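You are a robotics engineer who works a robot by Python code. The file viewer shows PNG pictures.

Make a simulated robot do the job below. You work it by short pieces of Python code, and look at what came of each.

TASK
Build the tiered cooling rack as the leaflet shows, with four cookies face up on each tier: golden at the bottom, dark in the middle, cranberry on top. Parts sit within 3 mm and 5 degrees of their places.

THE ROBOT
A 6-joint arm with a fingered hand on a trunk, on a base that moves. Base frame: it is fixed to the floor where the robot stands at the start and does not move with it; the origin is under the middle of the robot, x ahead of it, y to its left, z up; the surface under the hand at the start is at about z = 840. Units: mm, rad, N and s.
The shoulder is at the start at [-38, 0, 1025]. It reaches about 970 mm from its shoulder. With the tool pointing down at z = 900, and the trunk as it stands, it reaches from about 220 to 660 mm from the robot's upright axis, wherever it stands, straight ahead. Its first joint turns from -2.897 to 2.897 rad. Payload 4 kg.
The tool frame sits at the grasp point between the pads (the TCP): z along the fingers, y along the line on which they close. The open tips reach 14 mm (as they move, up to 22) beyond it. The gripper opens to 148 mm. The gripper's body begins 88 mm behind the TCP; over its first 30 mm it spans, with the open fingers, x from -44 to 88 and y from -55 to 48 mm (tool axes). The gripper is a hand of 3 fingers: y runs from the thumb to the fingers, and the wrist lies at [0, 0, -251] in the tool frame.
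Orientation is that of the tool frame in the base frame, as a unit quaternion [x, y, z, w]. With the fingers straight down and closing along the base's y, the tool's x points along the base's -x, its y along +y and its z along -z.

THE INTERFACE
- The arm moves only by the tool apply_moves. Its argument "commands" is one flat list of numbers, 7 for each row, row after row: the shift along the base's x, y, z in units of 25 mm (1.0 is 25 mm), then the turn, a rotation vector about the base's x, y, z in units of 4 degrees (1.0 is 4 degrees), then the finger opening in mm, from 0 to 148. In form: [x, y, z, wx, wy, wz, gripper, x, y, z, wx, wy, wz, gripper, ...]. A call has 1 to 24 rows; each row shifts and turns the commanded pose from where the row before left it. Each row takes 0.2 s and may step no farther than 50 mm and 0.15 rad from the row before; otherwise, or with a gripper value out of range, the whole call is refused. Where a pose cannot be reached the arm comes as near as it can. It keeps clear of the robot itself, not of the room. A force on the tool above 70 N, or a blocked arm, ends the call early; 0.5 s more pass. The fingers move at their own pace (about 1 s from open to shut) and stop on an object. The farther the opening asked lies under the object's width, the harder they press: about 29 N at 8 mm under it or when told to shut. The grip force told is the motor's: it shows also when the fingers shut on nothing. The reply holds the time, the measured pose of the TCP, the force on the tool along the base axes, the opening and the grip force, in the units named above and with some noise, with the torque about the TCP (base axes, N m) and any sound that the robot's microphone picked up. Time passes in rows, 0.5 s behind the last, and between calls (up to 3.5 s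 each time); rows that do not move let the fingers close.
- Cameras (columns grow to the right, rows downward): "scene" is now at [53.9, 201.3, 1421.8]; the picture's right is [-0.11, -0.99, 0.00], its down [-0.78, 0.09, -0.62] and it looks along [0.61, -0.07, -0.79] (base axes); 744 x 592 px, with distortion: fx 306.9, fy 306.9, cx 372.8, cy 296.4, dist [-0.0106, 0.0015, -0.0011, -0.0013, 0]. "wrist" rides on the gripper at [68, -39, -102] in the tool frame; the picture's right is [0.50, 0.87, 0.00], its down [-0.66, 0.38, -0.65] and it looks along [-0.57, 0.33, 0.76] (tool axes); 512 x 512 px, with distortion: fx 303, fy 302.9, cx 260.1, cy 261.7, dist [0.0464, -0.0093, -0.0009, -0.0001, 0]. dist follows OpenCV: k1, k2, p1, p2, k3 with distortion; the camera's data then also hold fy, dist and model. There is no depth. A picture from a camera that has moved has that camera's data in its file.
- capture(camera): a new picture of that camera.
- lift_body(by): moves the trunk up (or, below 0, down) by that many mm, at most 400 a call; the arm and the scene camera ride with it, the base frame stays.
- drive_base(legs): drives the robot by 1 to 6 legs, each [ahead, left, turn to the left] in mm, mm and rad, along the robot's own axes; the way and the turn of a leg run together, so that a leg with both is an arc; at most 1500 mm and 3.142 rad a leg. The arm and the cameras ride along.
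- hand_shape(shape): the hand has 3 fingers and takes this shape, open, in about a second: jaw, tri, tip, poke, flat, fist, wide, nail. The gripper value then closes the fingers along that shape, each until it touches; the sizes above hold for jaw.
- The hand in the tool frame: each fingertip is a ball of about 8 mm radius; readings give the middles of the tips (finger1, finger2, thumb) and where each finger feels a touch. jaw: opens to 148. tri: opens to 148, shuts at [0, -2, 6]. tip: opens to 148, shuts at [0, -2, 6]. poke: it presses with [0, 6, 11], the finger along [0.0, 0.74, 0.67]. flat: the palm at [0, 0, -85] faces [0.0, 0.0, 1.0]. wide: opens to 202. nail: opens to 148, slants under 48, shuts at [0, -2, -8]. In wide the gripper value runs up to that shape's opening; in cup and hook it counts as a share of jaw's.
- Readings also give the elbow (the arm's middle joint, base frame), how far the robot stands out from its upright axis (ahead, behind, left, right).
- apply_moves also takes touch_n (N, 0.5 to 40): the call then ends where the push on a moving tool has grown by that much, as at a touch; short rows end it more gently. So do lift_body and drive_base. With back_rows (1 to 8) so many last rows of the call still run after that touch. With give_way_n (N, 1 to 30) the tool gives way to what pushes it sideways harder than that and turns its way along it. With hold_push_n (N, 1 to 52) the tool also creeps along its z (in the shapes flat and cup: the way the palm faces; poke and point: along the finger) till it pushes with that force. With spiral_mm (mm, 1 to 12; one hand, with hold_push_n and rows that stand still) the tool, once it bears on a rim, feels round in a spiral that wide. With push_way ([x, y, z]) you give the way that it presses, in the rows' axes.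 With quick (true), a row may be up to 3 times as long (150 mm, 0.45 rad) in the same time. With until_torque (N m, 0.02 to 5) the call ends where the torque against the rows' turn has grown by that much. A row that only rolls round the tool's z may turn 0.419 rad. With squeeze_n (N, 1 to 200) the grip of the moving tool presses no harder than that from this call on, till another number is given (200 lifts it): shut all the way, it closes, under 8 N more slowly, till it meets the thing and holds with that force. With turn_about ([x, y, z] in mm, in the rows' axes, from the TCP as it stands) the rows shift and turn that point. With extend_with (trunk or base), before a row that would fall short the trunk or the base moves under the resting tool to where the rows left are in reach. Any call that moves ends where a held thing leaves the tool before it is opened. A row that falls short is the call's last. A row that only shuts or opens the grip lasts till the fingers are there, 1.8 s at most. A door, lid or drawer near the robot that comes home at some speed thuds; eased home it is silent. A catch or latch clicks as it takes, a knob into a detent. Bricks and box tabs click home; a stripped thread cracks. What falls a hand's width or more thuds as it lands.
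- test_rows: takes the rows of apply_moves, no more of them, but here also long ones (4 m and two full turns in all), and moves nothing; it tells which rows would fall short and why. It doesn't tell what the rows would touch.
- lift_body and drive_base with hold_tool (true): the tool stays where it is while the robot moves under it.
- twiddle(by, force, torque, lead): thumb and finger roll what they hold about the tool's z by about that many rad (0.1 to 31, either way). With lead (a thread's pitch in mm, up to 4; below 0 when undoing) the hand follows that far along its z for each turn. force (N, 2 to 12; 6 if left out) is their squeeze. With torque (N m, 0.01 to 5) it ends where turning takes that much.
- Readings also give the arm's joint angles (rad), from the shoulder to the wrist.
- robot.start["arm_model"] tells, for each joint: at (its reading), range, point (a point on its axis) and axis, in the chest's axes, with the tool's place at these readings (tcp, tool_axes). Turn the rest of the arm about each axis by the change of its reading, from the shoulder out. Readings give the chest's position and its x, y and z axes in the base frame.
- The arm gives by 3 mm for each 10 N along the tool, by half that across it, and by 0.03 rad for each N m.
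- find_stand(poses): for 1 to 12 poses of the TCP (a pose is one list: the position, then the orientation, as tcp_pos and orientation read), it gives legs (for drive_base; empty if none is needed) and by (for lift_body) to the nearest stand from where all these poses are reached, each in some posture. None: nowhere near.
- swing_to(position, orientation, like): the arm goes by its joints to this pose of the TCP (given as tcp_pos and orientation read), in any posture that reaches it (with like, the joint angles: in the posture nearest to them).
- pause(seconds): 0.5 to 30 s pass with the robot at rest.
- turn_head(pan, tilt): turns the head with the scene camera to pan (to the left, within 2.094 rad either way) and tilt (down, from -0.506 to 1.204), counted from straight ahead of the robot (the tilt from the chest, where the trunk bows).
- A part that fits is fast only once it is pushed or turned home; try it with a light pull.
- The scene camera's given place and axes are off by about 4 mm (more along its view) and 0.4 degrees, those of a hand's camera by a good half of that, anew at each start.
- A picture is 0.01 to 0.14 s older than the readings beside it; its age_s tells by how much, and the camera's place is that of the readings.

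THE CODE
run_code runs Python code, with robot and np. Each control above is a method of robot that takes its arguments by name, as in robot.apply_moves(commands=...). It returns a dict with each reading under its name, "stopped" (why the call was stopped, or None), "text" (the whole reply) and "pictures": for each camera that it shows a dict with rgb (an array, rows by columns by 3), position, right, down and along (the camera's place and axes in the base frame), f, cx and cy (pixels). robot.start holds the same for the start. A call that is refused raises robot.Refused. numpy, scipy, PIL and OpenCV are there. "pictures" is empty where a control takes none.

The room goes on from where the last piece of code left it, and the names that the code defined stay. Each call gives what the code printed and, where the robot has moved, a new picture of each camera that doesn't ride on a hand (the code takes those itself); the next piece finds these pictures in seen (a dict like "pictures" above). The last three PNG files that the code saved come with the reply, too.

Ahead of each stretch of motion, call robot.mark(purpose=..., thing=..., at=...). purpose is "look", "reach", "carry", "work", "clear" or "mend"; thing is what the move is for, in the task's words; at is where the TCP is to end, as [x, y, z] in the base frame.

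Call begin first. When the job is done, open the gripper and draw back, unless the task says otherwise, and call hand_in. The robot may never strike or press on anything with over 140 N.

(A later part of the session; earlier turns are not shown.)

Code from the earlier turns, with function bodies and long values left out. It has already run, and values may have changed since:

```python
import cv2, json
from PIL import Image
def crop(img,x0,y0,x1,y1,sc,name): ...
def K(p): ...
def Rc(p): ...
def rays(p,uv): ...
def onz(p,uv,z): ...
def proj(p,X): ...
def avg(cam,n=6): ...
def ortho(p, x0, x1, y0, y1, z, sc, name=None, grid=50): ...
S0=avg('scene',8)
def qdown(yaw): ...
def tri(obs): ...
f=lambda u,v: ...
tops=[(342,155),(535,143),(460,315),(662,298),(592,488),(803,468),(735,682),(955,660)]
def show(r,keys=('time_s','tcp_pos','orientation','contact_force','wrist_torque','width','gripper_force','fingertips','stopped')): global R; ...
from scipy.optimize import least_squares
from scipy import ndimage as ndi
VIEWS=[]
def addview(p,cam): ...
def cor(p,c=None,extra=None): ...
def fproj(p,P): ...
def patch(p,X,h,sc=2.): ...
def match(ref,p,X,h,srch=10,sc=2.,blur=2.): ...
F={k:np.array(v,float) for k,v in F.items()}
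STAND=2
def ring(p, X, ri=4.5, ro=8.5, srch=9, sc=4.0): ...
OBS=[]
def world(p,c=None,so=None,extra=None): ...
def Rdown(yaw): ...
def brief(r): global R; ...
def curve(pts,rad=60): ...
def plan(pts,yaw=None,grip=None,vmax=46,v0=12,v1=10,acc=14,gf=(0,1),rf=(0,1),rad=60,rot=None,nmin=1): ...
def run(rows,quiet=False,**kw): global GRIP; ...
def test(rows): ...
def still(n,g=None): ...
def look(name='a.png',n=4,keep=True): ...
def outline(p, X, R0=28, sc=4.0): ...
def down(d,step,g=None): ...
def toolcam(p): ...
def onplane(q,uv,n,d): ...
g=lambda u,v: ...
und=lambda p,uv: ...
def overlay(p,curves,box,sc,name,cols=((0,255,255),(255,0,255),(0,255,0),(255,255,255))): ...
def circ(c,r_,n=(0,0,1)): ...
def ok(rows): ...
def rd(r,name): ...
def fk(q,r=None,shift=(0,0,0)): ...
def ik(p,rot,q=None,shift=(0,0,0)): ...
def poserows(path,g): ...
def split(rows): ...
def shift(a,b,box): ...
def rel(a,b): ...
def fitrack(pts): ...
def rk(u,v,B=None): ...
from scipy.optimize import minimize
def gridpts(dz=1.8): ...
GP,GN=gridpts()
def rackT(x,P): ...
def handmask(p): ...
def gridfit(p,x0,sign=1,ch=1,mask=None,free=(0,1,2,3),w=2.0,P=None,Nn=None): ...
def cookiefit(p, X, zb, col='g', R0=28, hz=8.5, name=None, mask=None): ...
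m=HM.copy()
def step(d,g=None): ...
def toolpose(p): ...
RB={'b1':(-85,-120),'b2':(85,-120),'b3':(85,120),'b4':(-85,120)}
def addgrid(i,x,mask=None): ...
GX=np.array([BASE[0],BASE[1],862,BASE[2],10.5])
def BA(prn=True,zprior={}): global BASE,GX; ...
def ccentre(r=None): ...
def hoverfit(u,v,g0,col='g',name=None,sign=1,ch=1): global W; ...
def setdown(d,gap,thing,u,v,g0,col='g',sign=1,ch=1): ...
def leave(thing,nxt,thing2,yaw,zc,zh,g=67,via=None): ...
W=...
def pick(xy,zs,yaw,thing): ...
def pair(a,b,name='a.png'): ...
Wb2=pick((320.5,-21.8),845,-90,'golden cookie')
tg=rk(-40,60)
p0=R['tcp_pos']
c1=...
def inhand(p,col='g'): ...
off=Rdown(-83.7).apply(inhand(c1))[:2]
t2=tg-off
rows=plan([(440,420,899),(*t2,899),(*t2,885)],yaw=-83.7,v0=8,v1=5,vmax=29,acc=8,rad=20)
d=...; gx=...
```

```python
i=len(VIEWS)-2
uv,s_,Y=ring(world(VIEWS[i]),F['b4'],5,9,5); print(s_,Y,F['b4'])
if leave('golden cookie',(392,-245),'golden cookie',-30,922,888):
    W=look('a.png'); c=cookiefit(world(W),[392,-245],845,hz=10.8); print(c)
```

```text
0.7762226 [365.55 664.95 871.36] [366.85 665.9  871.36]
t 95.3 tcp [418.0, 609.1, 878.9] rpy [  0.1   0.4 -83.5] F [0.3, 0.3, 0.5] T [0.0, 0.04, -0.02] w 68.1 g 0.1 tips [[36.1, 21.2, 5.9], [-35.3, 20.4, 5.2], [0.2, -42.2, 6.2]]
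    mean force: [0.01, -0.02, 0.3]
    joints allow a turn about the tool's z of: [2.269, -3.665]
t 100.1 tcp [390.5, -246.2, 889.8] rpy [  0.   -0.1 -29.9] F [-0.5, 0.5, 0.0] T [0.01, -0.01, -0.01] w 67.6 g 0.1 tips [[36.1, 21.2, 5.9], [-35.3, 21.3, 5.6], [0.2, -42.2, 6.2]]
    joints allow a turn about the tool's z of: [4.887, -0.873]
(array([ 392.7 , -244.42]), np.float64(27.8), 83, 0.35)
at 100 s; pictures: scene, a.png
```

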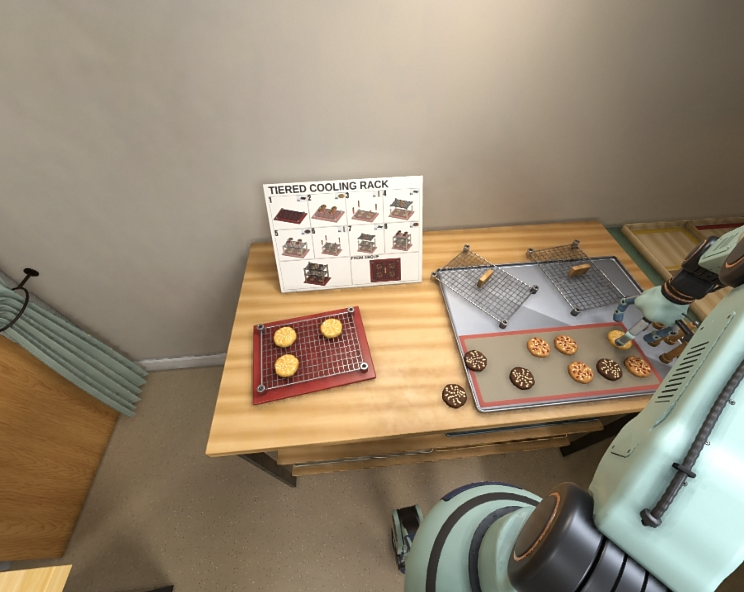

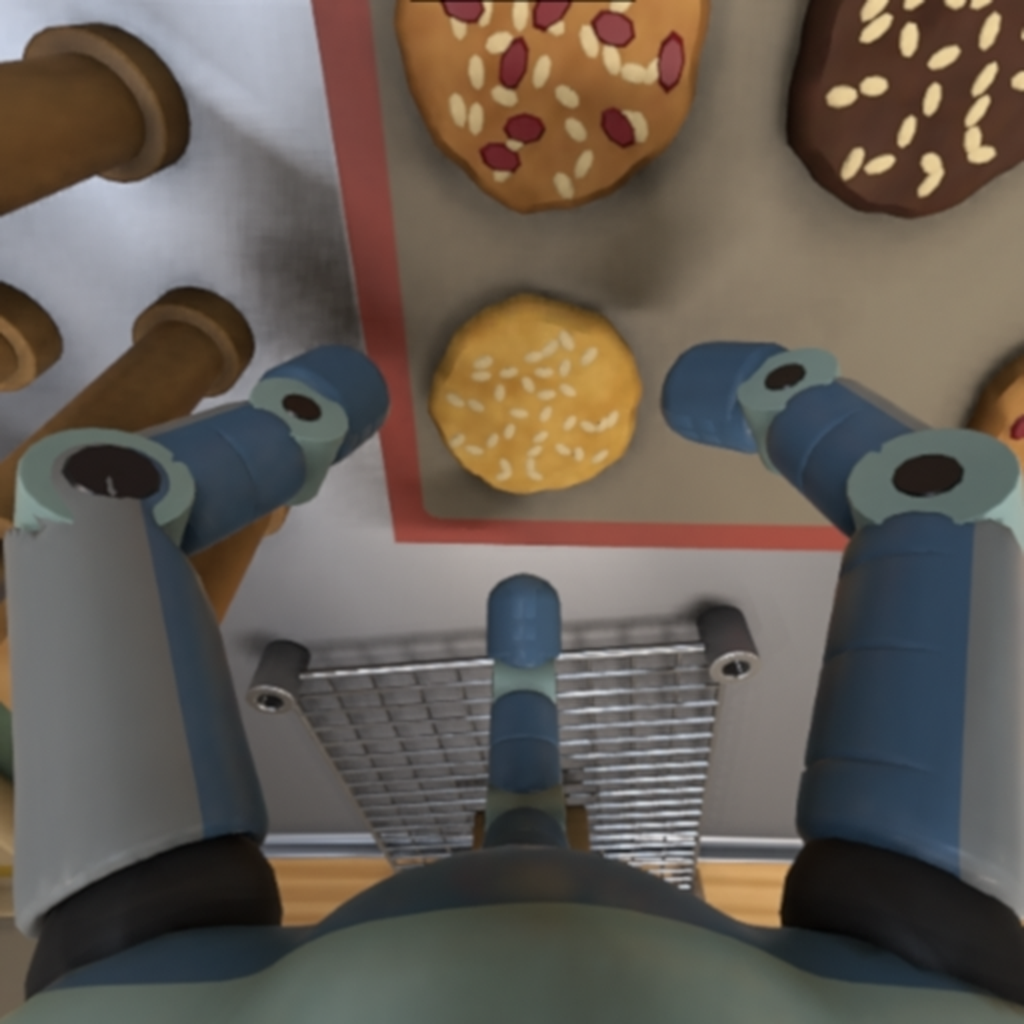

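```python
W_g3=W
iv=[i for i,v in enumerate(VIEWS) if v['cam']=='wrist']; print([(i,VIEWS[i].get('tcp')) for i in iv[-8:]])
def cr(p,box,size,rot=True):
    im=Image.fromarray(p['rgb']).crop(box).resize(size,Image.LANCZOS); return np.array(im.rotate(180) if rot else im)
Image.fromarray(np.hstack([cr(VIEWS[12],(335,325,405,415),(560,720)),cr(VIEWS[21],(125,370,195,460),(560,720)),cr(VIEWS[7],(170,300,310,420),(560,720))])).save('b.png')
crop(W['rgb'],0,0,150,220,5,'c.png')
```

```text
[(18, array([ 394. , -172.9,  890.7])), (20, array([457.6, 310. , 905.6])), (21, array([496.3, 618.1, 884.6])), (22, array([497.2, 618.3, 880.5])), (23, array([319.4, -18.8, 888.8])), (24, array([417.4, 610.8, 886.2])), (25, array([418. , 609.1, 878.9])), (26, array([ 390.5, -246.2,  889.8]))]
at 100 s; pictures: b.png, c.png
```

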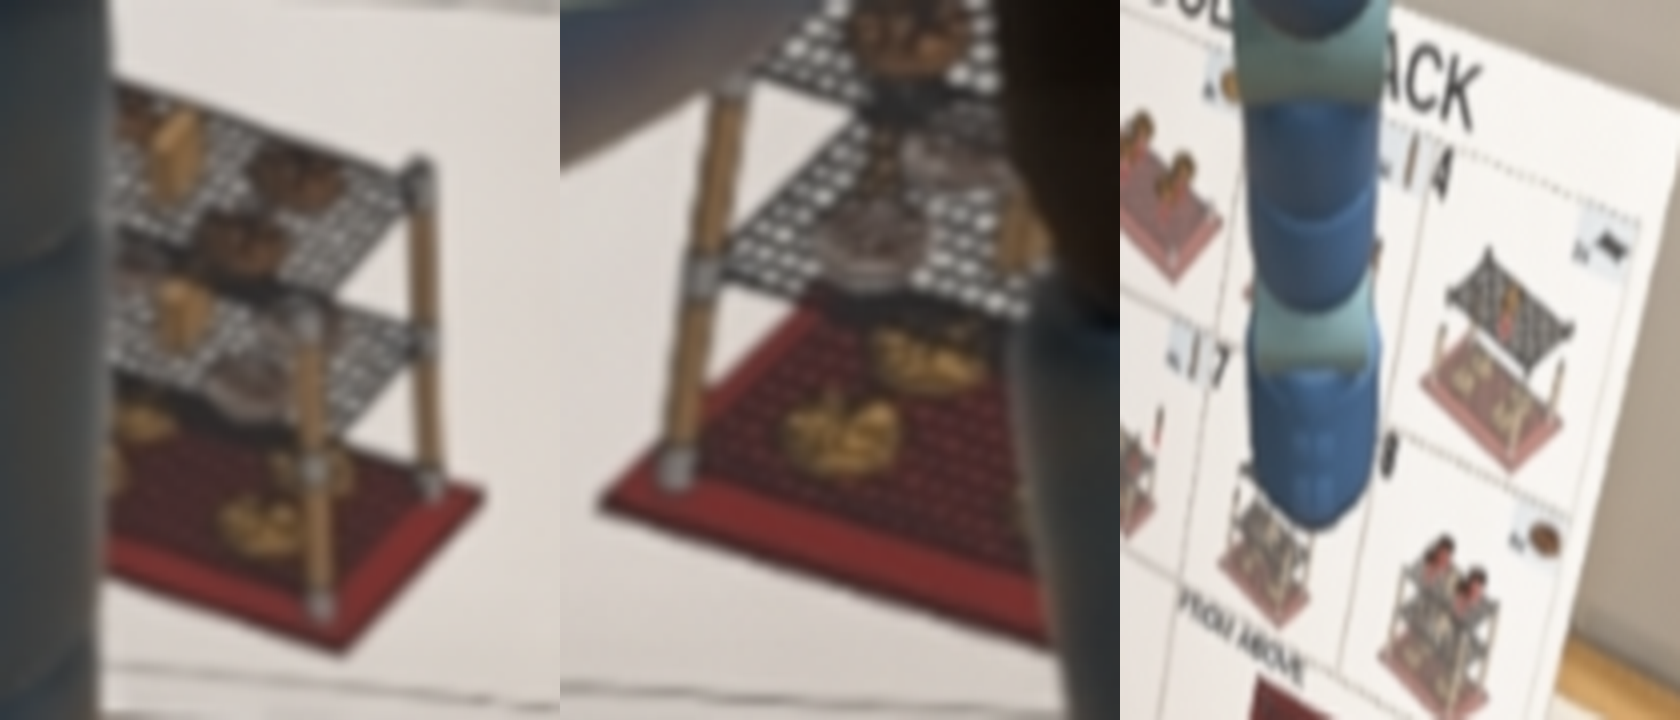

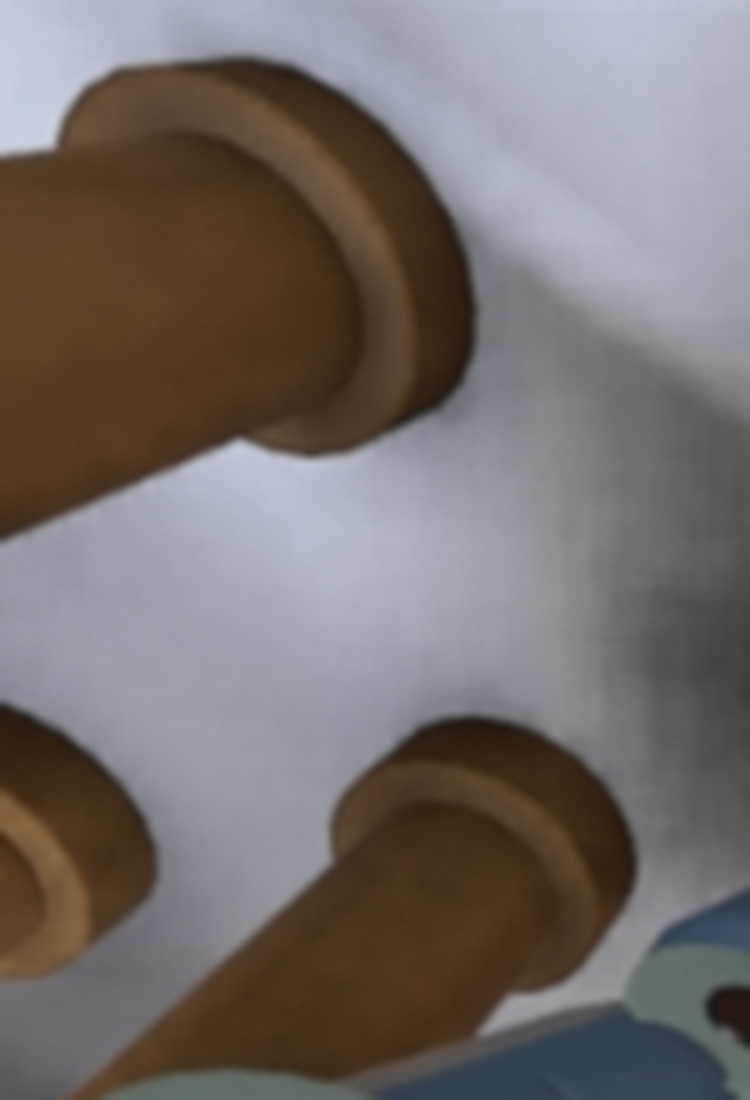

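```python
Wb2=pick((392.3,-244.6),845,-30,'golden cookie')
tg=rk(-40,-60); robot.mark(purpose='carry',thing='golden cookie',at=[tg[0],tg[1],880])
p0=R['tcp_pos']; print(ccentre())
rows=plan([(p0[0],p0[1],892),(400,100,892),(435,330,895)],yaw=-83.7,v0=4,v1=14,vmax=29,acc=7,rad=30,rf=(.1,.95))
print(len(rows))
if len(rows)<=24 and ok(rows):
    run(rows); c1=look(None,2,keep=False); rel(Wb2,c1); cc=ccentre(); print(cc); pair(Wb2,c1)
```

```text
t 101.2 tcp [392.3, -242.8, 861.6] rpy [ -0.   -0.4 -30.1] F [0.3, 0.6, 0.4] T [-0.03, -0.01, 0.02] w 67.6 g 0.0 tips [[36.1, 21.2, 5.9], [-35.3, 21.3, 5.6], [0.2, -42.2, 6.2]]
    joints allow a turn about the tool's z of: [4.887, -0.873]
t 103.2 tcp [392.6, -243.3, 860.4] rpy [  0.3  -0.1 -30.2] F [0.5, 2.1, 6.4] T [0.21, 0.08, -0.01] w 50.2 g 5.8 tips [[33.3, 19.0, 6.3], [-26.3, 16.2, 5.7], [-0.4, -30.1, 6.5]]
    mean force: [-0.65, 1.38, 7.07]
    touch: [[31.1, 17.0, 11.4], [-23.7, 14.0, 7.3], [0.5, -24.1, 6.1]]
    joints allow a turn about the tool's z of: [4.887, -0.873]
(array([ 4.27,  5.03, 29.38]), array([ 5.1,  1.6, -0.4]))
24
t 108.4 tcp [435.9, 330.2, 891.2] rpy [ -0.1  -0.2 -83.4] F [-1.0, 1.0, -0.4] T [0.01, 0.03, 0.05] w 49.6 g 6.1 tips [[32.7, 18.2, 5.5], [-28.4, 15.1, 6.1], [0.7, -31.3, 6.1]]
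    touch: [[28.4, 16.6, 6.6], [-21.5, 14.5, 6.1], [1.3, -25.2, 5.9]]
    joints allow a turn about the tool's z of: [2.793, -3.142]
cookie [-1.03  0.17 -3.26 -2.3 ] ('thumb', None) ('f1', array([-11.11,   4.53, -46.1 , -42.3 ])) ('f2', None)
(array([ 3.99,  2.74, 28.07]), array([ 1.1,  0. , -0.2]))
at 108 s; pictures: scene, a.png
```

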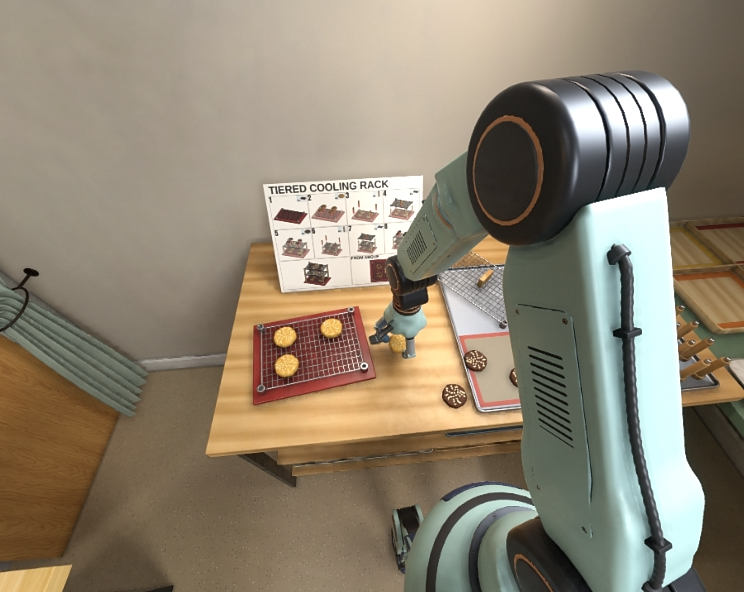

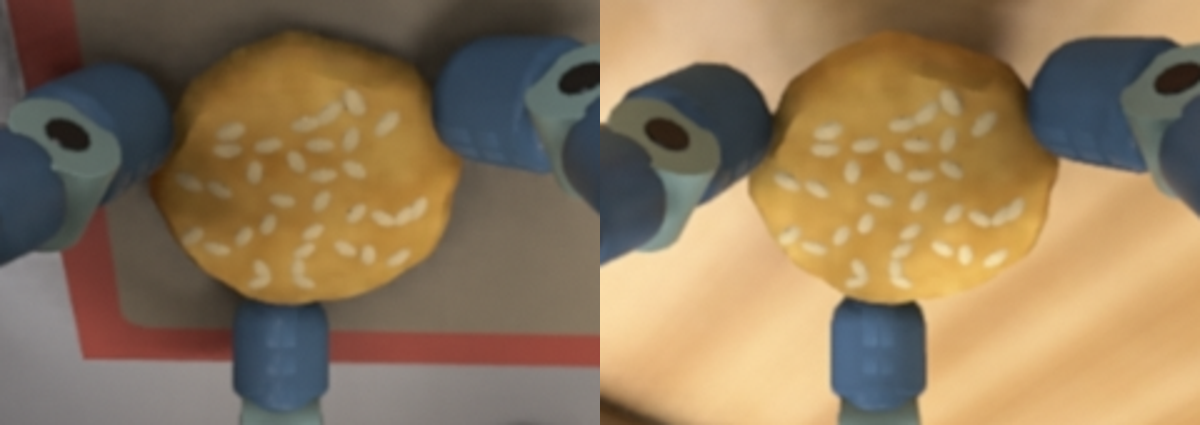

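```python
off=Rdown(-83.7).apply(inhand(c1))[:2]; print(off)
t2=tg-off+[-1,-.5]
rows=plan([(440,400,899),(*t2,899),(*t2,885)],yaw=-83.7,v0=10,v1=5,vmax=29,acc=8,rad=20)
if ok(rows):
    run(rows); d,gx,tp=hoverfit(-40,-60,GX[:4],name='a.png'); print(ccentre())
    if np.linalg.norm(d)<4:
        addgrid(len(VIEWS)-1,gx,m)
        d,gx,tp=setdown(d,tp[2]-879.3,'golden cookie',-40,-60,gx)
```

```text
[3.2  1.94]
t 110.6 tcp [427.9, 489.7, 884.4] rpy [  0.    0.2 -84.2] F [-0.2, 0.2, -0.8] T [-0.02, 0.02, -0.01] w 50.9 g 6.3 tips [[33.1, 20.0, 6.2], [-27.7, 15.5, 6.6], [-0.4, -29.2, 4.6]]
    touch: [[28.7, 16.3, 5.8], [-22.5, 13.6, 5.8], [0.8, -24.4, 4.5]]
    joints allow a turn about the tool's z of: [2.443, -3.491]
grid [467.81 553.91 860.83   6.05] 0.39 231 cookie [428.83 491.53] 27.9 56 0.29 target [434.36 490.03] move [ 5.53 -1.51] tool [425.14 489.92 883.01] gap 5.2
(array([ 3.7 ,  3.52, 28.07]), array([-0.4, -0.8, -0.1]))
at 111 s; pictures: scene, a.png
```

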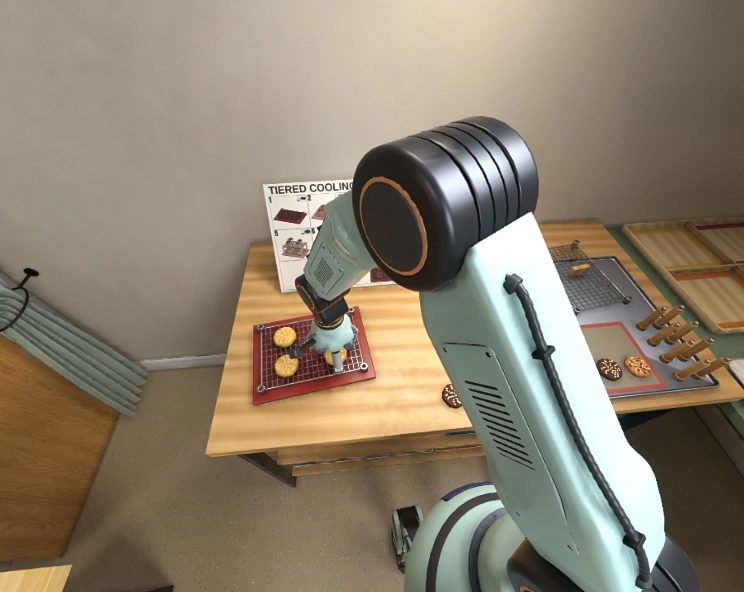

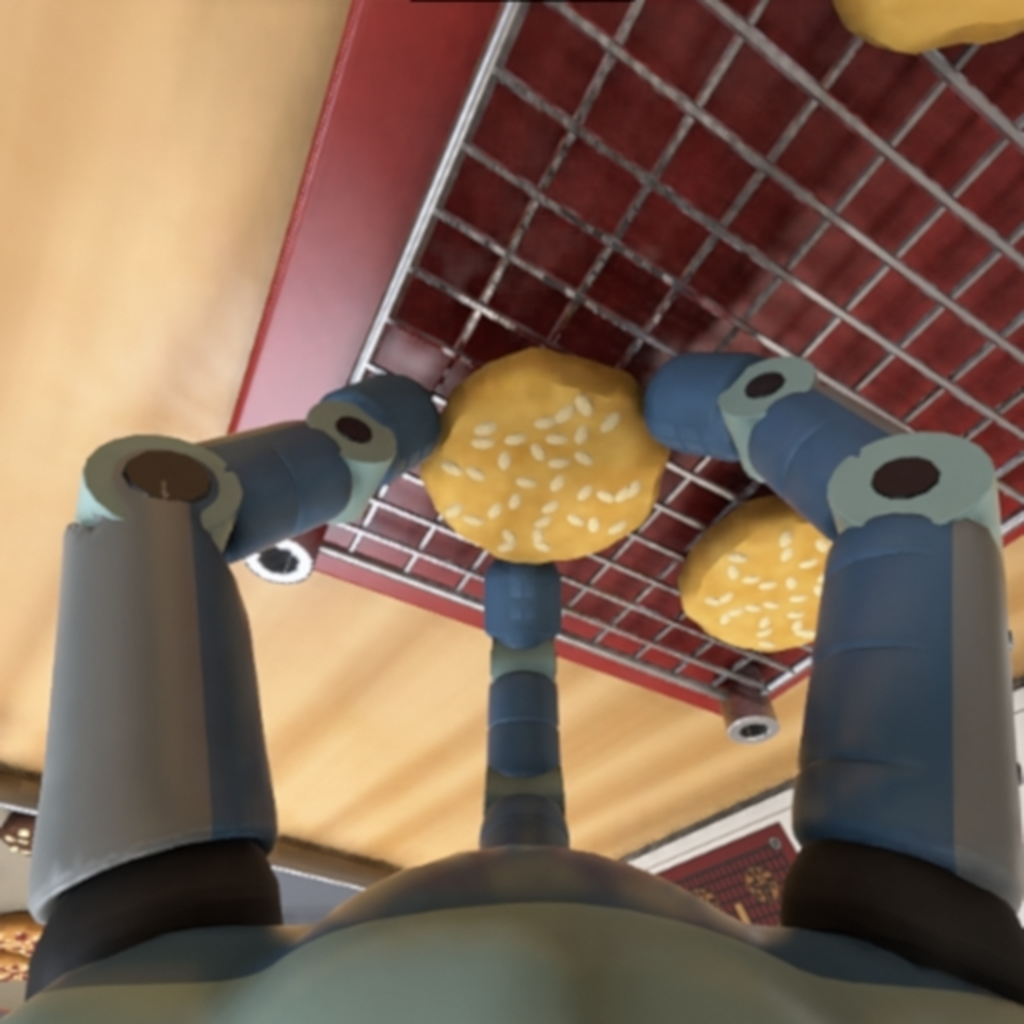

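```python
def gridfit(p,x0,sign=1,ch=1,mask=None,free=(0,1,2,3),w=2.0,P=None,Nn=None,srch=5):
    P=GP if P is None else P; Nn=GN if Nn is None else Nn
    I=cv2.GaussianBlur(p['rgb'][...,ch].astype(np.float32),(0,0),.9); x0=np.array(x0,float); H_,W_=I.shape
    uv=fproj(p,rackT(x0,P)); k=(uv[:,0]>8)&(uv[:,0]<W_-8)&(uv[:,1]>8)&(uv[:,1]<H_-8)
    if mask is not None: k[k]=~mask[uv[k,1].astype(int),uv[k,0].astype(int)]
    Pk,Nk=P[k],Nn[k]; offs=np.array([-1,-.3,0,.3,1])*w; PP=np.concatenate([Pk+o*Nk for o in offs])
    def cost(y):
        x=x0.copy(); x[list(free)]+=y; q=fproj(p,rackT(x,PP)); s=ndi.map_coordinates(I,[q[:,1],q[:,0]],order=1,mode='nearest').reshape(5,-1)
        v=np.tanh((s[1:4].mean(0)-(s[0]+s[4])/2)/40)
        return -np.mean(sign*v) if sign else -np.mean(np.abs(v))
    nf=len(free); c=[(cost(np.r_[a,b,z,np.zeros(nf-3)]),a,b,z) for a in np.arange(-srch,srch+.1,1) for b in np.arange(-srch,srch+.1,1) for z in (-1.5,0,1.5)]; c.sort()
    best=None
    for cc in c[:3]:
        y=np.r_[cc[1:],np.zeros(nf-3)]
        s=minimize(cost,y,method='Nelder-Mead',options=dict(xatol=1e-2,fatol=1e-5,initial_simplex=y+np.vstack([np.zeros(nf),np.diag([.6,.6,.6,.3,.5,.5][:nf])])))
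        if best is None or s.fun<best.fun: best=s
    x=x0.copy(); x[list(free)]+=best.x; return x,-best.fun,int(k.sum())
def gridlines(x):
    L=[rackT(x,np.c_[np.linspace(-85,85,20),np.full(20,v),np.zeros(20)]) for v in np.arange(-120,121,12)]
    return L+[rackT(x,np.c_[np.full(20,u),np.linspace(-120,120,20),np.full(20,-1.8)]) for u in np.arange(-85,86,17)]
gx,sc_,nn=gridfit(world(W),GX[:4],mask=m); print(gx,sc_,nn)
tp=toolpose(W)[0]; c=cookiefit(world(W),tp,tp[2]-16,hz=10.8)[0]; d=rk(-40,-60,gx[[0,1,3]])-c; print(d)
overlay(world(W),gridlines(gx)+[circ(rackT(gx,[(*RB[k],GX[4])])[0],9) for k in ('b1','b2')],(0,0,512,512),2,'a.png',cols=((0,255,255),))
for i in (24,25): print(gridfit(world(VIEWS[i]),GX[:4],mask=m))
```

```text
[461.6  553.44 861.1    6.19] 0.671787679195404 231
[-0.52 -2.06]
(array([462.28, 555.31, 863.13,   6.21]), np.float64(0.5073919892311096), 409)
(array([462.95, 554.41, 862.87,   6.3 ]), np.float64(0.5168931484222412), 415)
at 111 s; pictures: a.png
```

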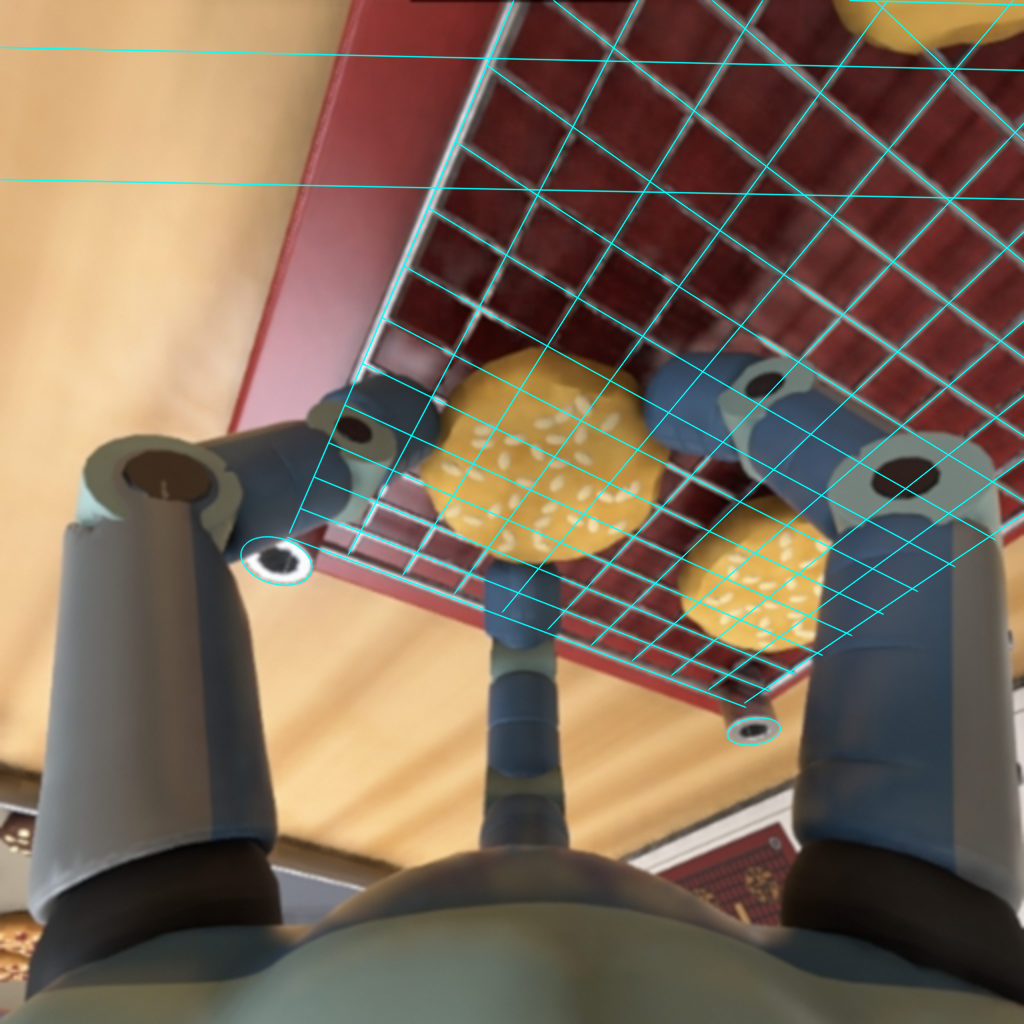

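```python
addgrid(len(VIEWS)-1,gx,m)
for k in ('b1','b2'): OBS.append((k,len(VIEWS)-1,ring(world(W),rackT(gx,[(*RB[k],GX[4])])[0],5,9,4)[0],.5))
d,gx,tp=setdown(d,4.8,'golden cookie',-40,-60,gx)
OBS.append(('r3',26,ring(world(VIEWS[26]),F['r3'],4.7,8.5,7)[0],.5))
OBS.append(('r3',23,ring(world(VIEWS[23]),F['r3'],4.7,8.5,9)[0],1.))
BA()
def postcurves(x,y,z0=857,z1=922,z2=932,rb=8.3):
    return [circ((x,y,z0),13),circ((x,y,z0),rb),circ((x,y,z1),rb),circ((x,y,z2),4.5)]
POSTS=[(281+49.7*i,-336-.9*i-50*j) for i in range(4) for j in range(2)]
a=overlay(world(VIEWS[26]),sum([postcurves(*p) for p in POSTS[2:7]],[]),(0,0,160,320),3,None)
b=overlay(world(VIEWS[5]),sum([postcurves(*p) for p in POSTS[4:]],[]),(0,0,100,80),12,None)
Image.fromarray(np.hstack([a,b])).save('a.png')
overlay(world(S0),sum([postcurves(*p) for p in POSTS],[]),(565,260,690,375),9,'b.png');
```

```text
t 112.1 tcp [426.8, 488.4, 880.7] rpy [  0.    0.2 -84.2] F [-0.6, 0.3, 0.2] T [0.01, 0.01, -0.01] w 50.5 g 5.6 tips [[33.1, 18.4, 5.9], [-27.1, 16.2, 6.0], [-0.4, -29.2, 4.6]]
    touch: [[28.2, 15.5, 5.4], [-22.0, 13.5, 6.2], [0.6, -24.9, 6.6]]
    joints allow a turn about the tool's z of: [2.443, -3.491]
    stopped in row 5: the force on the tool changed by as much as was asked; the commanded pose now lies on the row's line, as far along as the tool got
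grid [461.79 553.68 862.71   6.26] 0.7 235 cookie [428.61 489.55] 28.0 57 0.36 target [428.56 489.67] move [-0.05  0.13] tool [425.17 487.45 880.37] gap 0.7
rms 0.4686773343945191 grid [462.1  556.72 862.67   6.24   9.47] [0.59 0.56 0.96 0.08 0.17]
scene [-2.17  3.1   6.44] [-0.14  0.05  0.39] sd [1.49 1.91 1.19] [0.14 0.1  0.08]
wrist [-0.49 -2.49 -5.64] [-0.11 -0.07 -0.06] sd [0.58 0.66 0.92] [0.06 0.06 0.06]
{0: array([ 0.8,  1. , -1.8]), 1: array([-0.3,  0.8, -2.8]), 2: array([0., 0., 0.])} [array([-3.57, -0.37])]
{'c1': [395.8, -25.5, 855.9], 'c2': [393.6, -99.4, 856.1], 'c3': [317.5, -97.5, 856.8], 'c4': [310.9, -233.3, 854.5], 'd1': [321.8, 51.1, 855.9], 'd2': [316.3, -172.0, 858.1], 'd3': [381.1, 148.9, 855.5], 'd4': [299.5, 222.3, 850.0], 'g1': [398.5, 51.5, 854.3], 'g2': [393.2, -173.4, 853.5], 'g3': [391.6, -249.3, 852.5], 'g4': [320.0, -22.4, 855.2], 'r1': [473.4, 43.5, 865.2], 'r2': [576.1, -91.4, 866.6], 'r3': [486.7, -171.0, 866.1], 'b1': [390.6, 428.2, 872.1], 'b2': [559.6, 446.7, 872.1], 'b3': [533.6, 685.2, 872.1], 'b4': [364.6, 666.8, 872.1]}
at 112 s; pictures: scene, a.png, b.png
```

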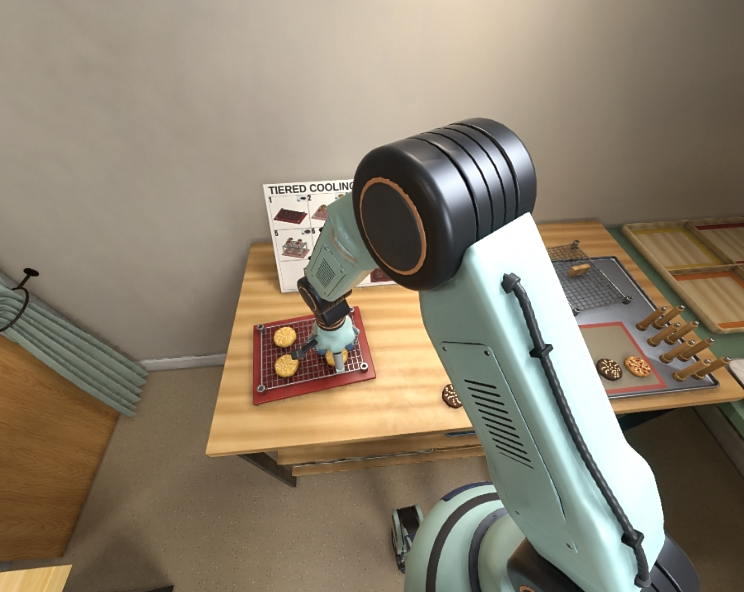

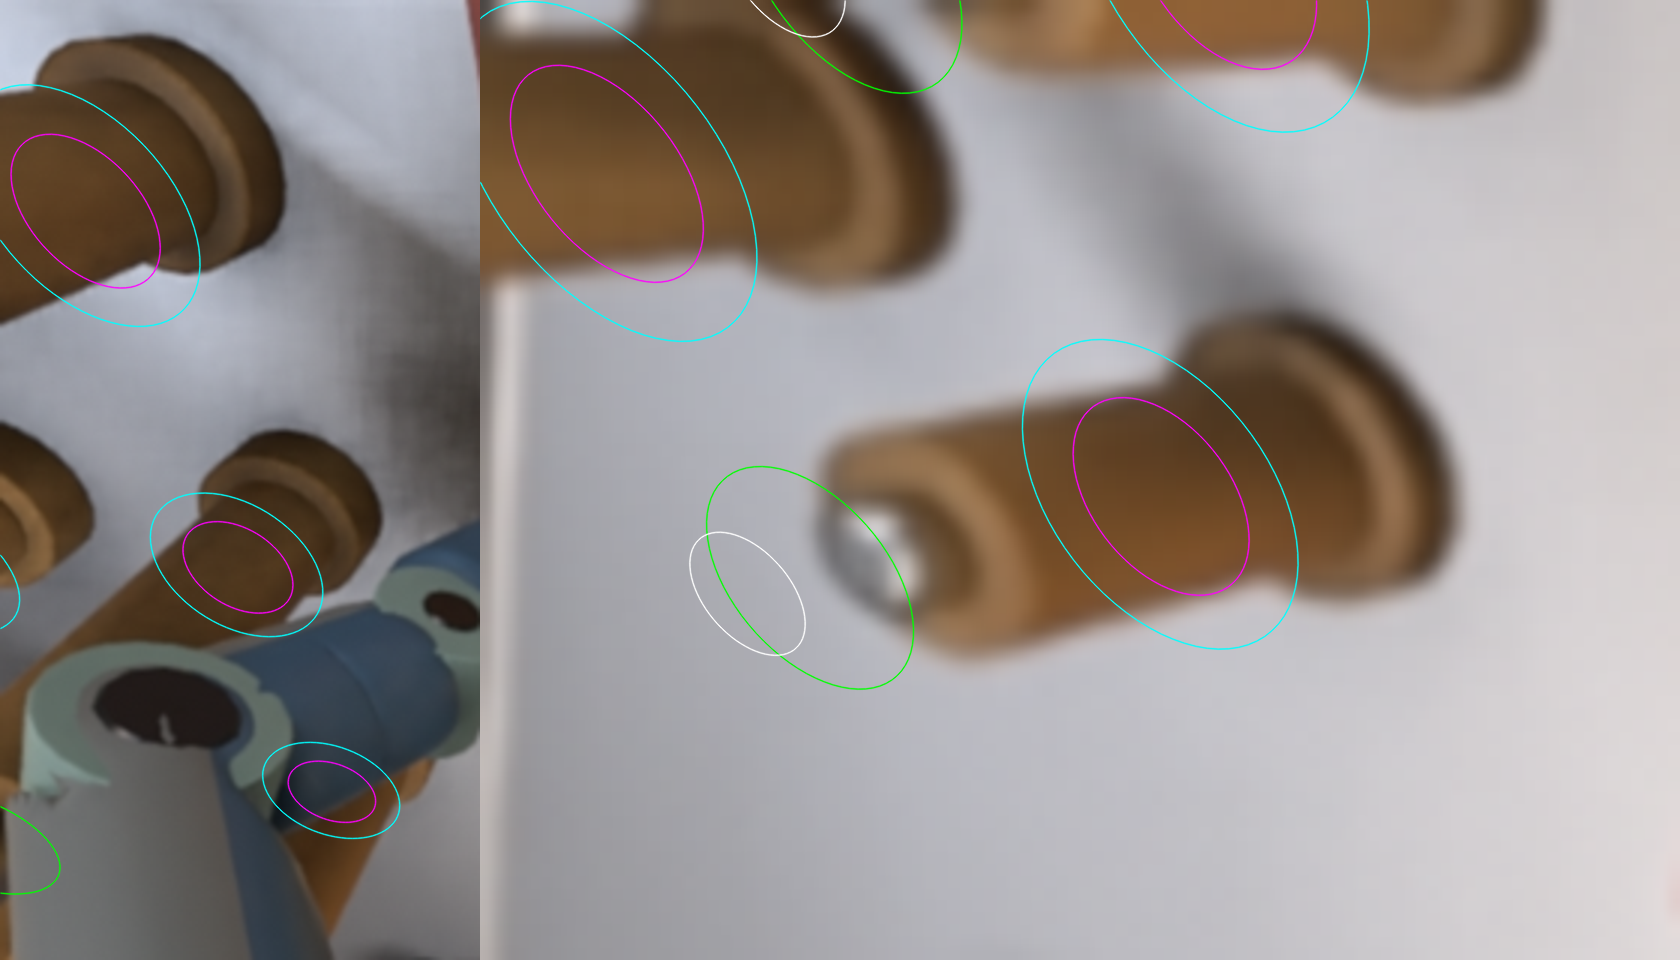

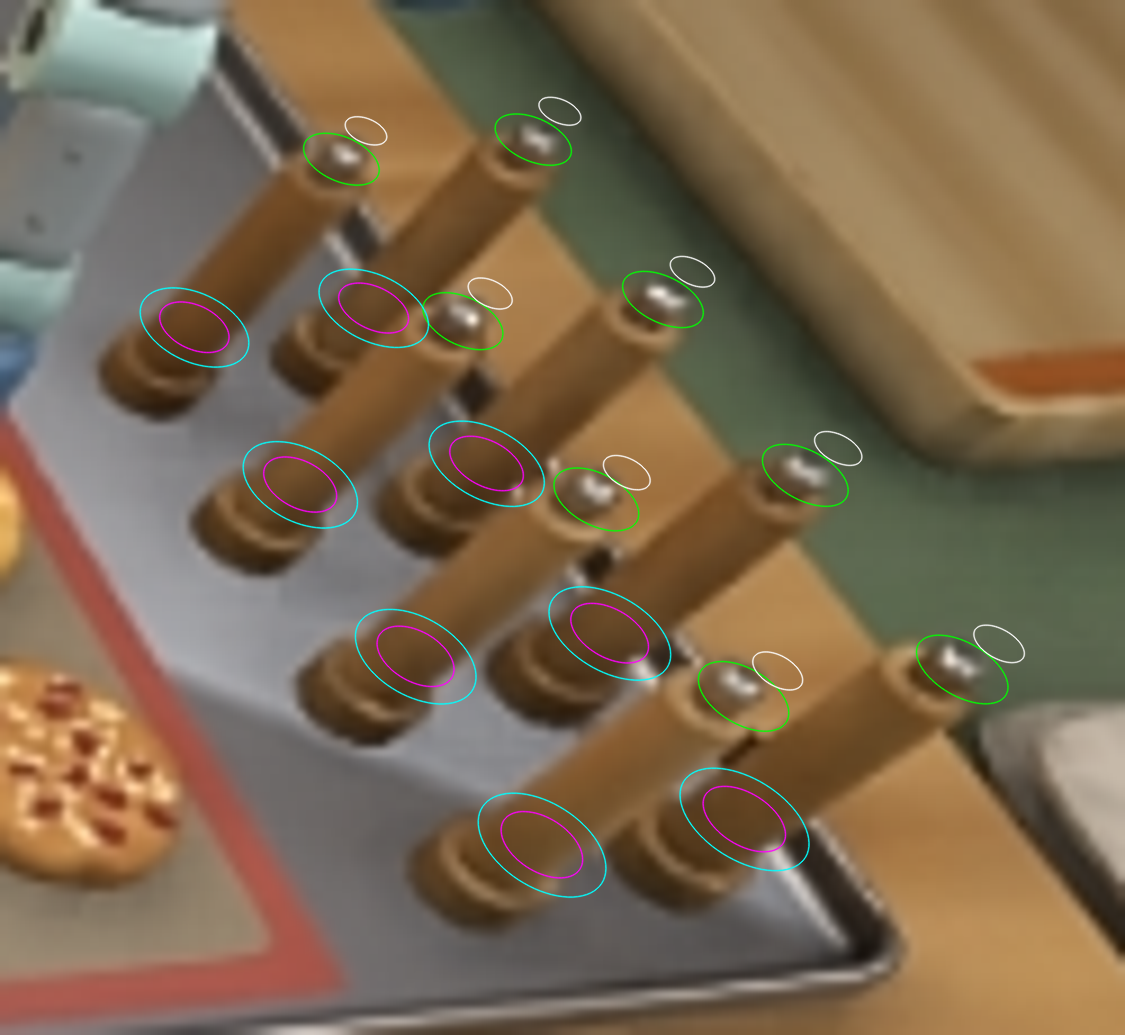

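```python
def px(a,sc,ox=0,oy=0,dx=0): return (np.array(a,float)-[dx,0]+.5)/sc-.5+[ox,oy]
PO=[(26,(1,0),'ht',px([(37,80),(55,57),(100,55),(150,72),(200,115),(235,170),(249,225),(240,255),(200,271),(160,268)],3)),
    (26,(1,0),'bb',px([(110,79),(160,105),(200,150),(218,205),(205,237)],3)),
    (26,(1,0),'hb',px([(150,35),(200,55),(250,105),(280,160),(284,200)],3)),
    (26,(2,0),'ht',px([(200,497),(220,468),(260,457),(310,475),(345,510),(357,550),(345,582),(315,595)],3)),
    (26,(2,0),'bb',px([(235,487),(265,480),(305,497),(330,530),(333,555)],3)),
    (26,(2,0),'hb',px([(285,430),(330,445),(365,480),(381,520)],3)),
    (5,(3,0),'ht',px([(1180,350),(1240,330),(1320,370),(1390,450),(1415,530),(1390,585),(1330,600)],12,dx=480)),
    (5,(3,0),'bb',px([(1250,370),(1320,410),(1370,490),(1365,550)],12,dx=480)),
    (5,(3,0),'sh',px([(820,470),(850,440),(920,445),(990,500),(1025,580),(1000,650),(950,655)],12,dx=480))]
order=[(3,0),(3,1),(2,0),(2,1),(1,0),(1,1),(0,0),(0,1)]
def pxy(x,ij):
    t=np.radians(x[2]); return x[:2]+x[9]*(ij[0]*np.array([np.cos(t),np.sin(t)])+ij[1]*np.array([np.sin(t),-np.cos(t)]))
def res(x):
    out=[]
    for i,ij,kind,uv in PO:
        z,r_={'ht':(x[3],x[6]),'bb':(x[3],x[7]),'hb':(x[8],x[6]),'sh':(x[4],x[7])}[kind]; q=world(VIEWS[i])
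        out+=list((np.linalg.norm(onz(q,uv,z)[:,:2]-pxy(x,ij),axis=1)-r_)/.5)
    for ij,t in zip(order,tops): out+=list((fproj(world(S0),[*pxy(x,ij),x[5]])[0]-px([t],9,565,260)[0])/.7)
    out+=list((fproj(world(VIEWS[5]),[*pxy(x,(3,0)),x[5]])[0]-px([(865,555)],12,dx=480)[0])/.7)
    return np.r_[out,(x[8]-844)/1.,(x[9]-50)/.5]
s=least_squares(res,[277,-328,-1,856,922,932,13,9,844,50]); PX=s.x; print(PX,np.sqrt(np.mean(s.fun**2)))
POST={ij:pxy(PX,ij) for ij in order}; print(POST)
for ij in order: print(ij,np.hypot(*(POST[ij]-[11,238])).round(),ik([*POST[ij],915],Rdown(-75),q=[1,1.1,0,1,0,1,-1.5]))
for k in RB: print(k,np.hypot(*(F[k][:2]-[11,238])).round(),ik([*F[k][:2],960],Rdown(-30),q=[-.7,1.1,0,1,0,1,-.5]))
```

```text
[ 278.18 -327.27   -0.48  856.77  924.79  932.09   11.67    8.32  845.06   47.67] 1.0964644318502788
{(3, 0): array([ 421.19, -328.47]), (3, 1): array([ 420.79, -376.14]), (2, 0): array([ 373.52, -328.07]), (2, 1): array([ 373.12, -375.74]), (1, 0): array([ 325.85, -327.67]), (1, 1): array([ 325.45, -375.34]), (0, 0): array([ 278.18, -327.27]), (0, 1): array([ 277.78, -374.94])}
(3, 0) 699.0 (array([ 0.95,  1.16,  0.  ,  0.72,  0.08,  1.21, -1.24]), np.float64(1.7726288681532048e-13))
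(3, 1) 738.0 (array([ 0.99,  1.41,  0.  ,  0.21,  0.08,  1.44, -1.25]), np.float64(9.586945771544007))
(2, 0) 672.0 (array([ 1.01,  1.05,  0.  ,  0.96,  0.09,  1.08, -1.31]), np.float64(2.034762852890795e-13))
(2, 1) 713.0 (array([ 1.04,  1.25,  0.  ,  0.55,  0.08,  1.3 , -1.32]), np.float64(5.801472376964413e-12))
(1, 0) 647.0 (array([ 1.07,  0.97,  0.  ,  1.13,  0.09,  1.  , -1.38]), np.float64(1.8075462667739493e-13))
(1, 1) 689.0 (array([ 1.1 ,  1.12,  0.  ,  0.82,  0.09,  1.16, -1.4 ]), np.float64(1.3579499707335869e-13))
(0, 0) 625.0 (array([ 1.13,  0.91,  0.  ,  1.26,  0.1 ,  0.93, -1.46]), np.float64(4.240507955221689e-13))
(0, 1) 668.0 (array([ 1.16,  1.05,  0.  ,  0.99,  0.1 ,  1.07, -1.47]), np.float64(4.1038970306261886e-13))
b1 425.0 (array([-0.47,  0.38,  0.  ,  2.09, -0.07,  0.59, -0.52]), np.float64(2.8296751197789503e-13))
b2 587.0 (array([-0.37,  0.7 ,  0.  ,  1.45, -0.04,  0.9 , -0.66]), np.float64(9.758030885745477e-12))
b3 688.0 (array([-0.71,  1.02,  0.  ,  0.84, -0.06,  1.21, -0.31]), np.float64(3.509941522886994e-13))
b4 556.0 (array([-0.89,  0.66,  0.  ,  1.6 , -0.1 ,  0.83, -0.1 ]), np.float64(7.565012805709327e-13))
at 112 s; pictures: none, as the robot has not moved
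```

```python
P_=POST[(0,0)]
if leave('golden cookie',P_,'post',-75,930,962,g=38,via=[(400,150,975),(P_[0],P_[1],985)]):
    W=look('a.png')
    overlay(world(W),sum([postcurves(*POST[ij],857,925,934) for ij in order],[]),(100,100,420,420),3.5,'b.png')
S=avg('scene',6); S['cam']='scene'; S['stand']=STAND; VIEWS.append(S)
overlay(world(S),[circ((*rk(u,v),869),28) for u in(-40,40) for v in(-60,60)],(240,295,390,410),7,'c.png',cols=((0,255,255),));
```

```text
t 113.4 tcp [426.9, 488.5, 880.8] rpy [  0.    0.2 -84.2] F [0.4, 0.0, -0.1] T [0.02, -0.02, -0.02] w 67.9 g 0.0 tips [[36.9, 21.4, 6.9], [-37.3, 20.9, 5.8], [-0.6, -40.5, 5.8]]
    mean force: [-0.02, -0.02, 0.37]
    touch: [[34.6, 24.9, 15.4], -, -]
    joints allow a turn about the tool's z of: [2.443, -3.491]
t 118.3 tcp [277.5, -328.4, 960.4] rpy [ -0.2  -0.1 -74.9] F [-0.9, -0.6, -0.4] T [-0.01, 0.01, 0.02] w 37.8 g 0.0 tips [[23.4, 12.7, 6.1], [-23.1, 12.6, 5.6], [0.5, -27.2, 5.3]]
    joints allow a turn about the tool's z of: [4.363, -1.571]
at 118 s; pictures: scene, a.png, b.png, c.png
```

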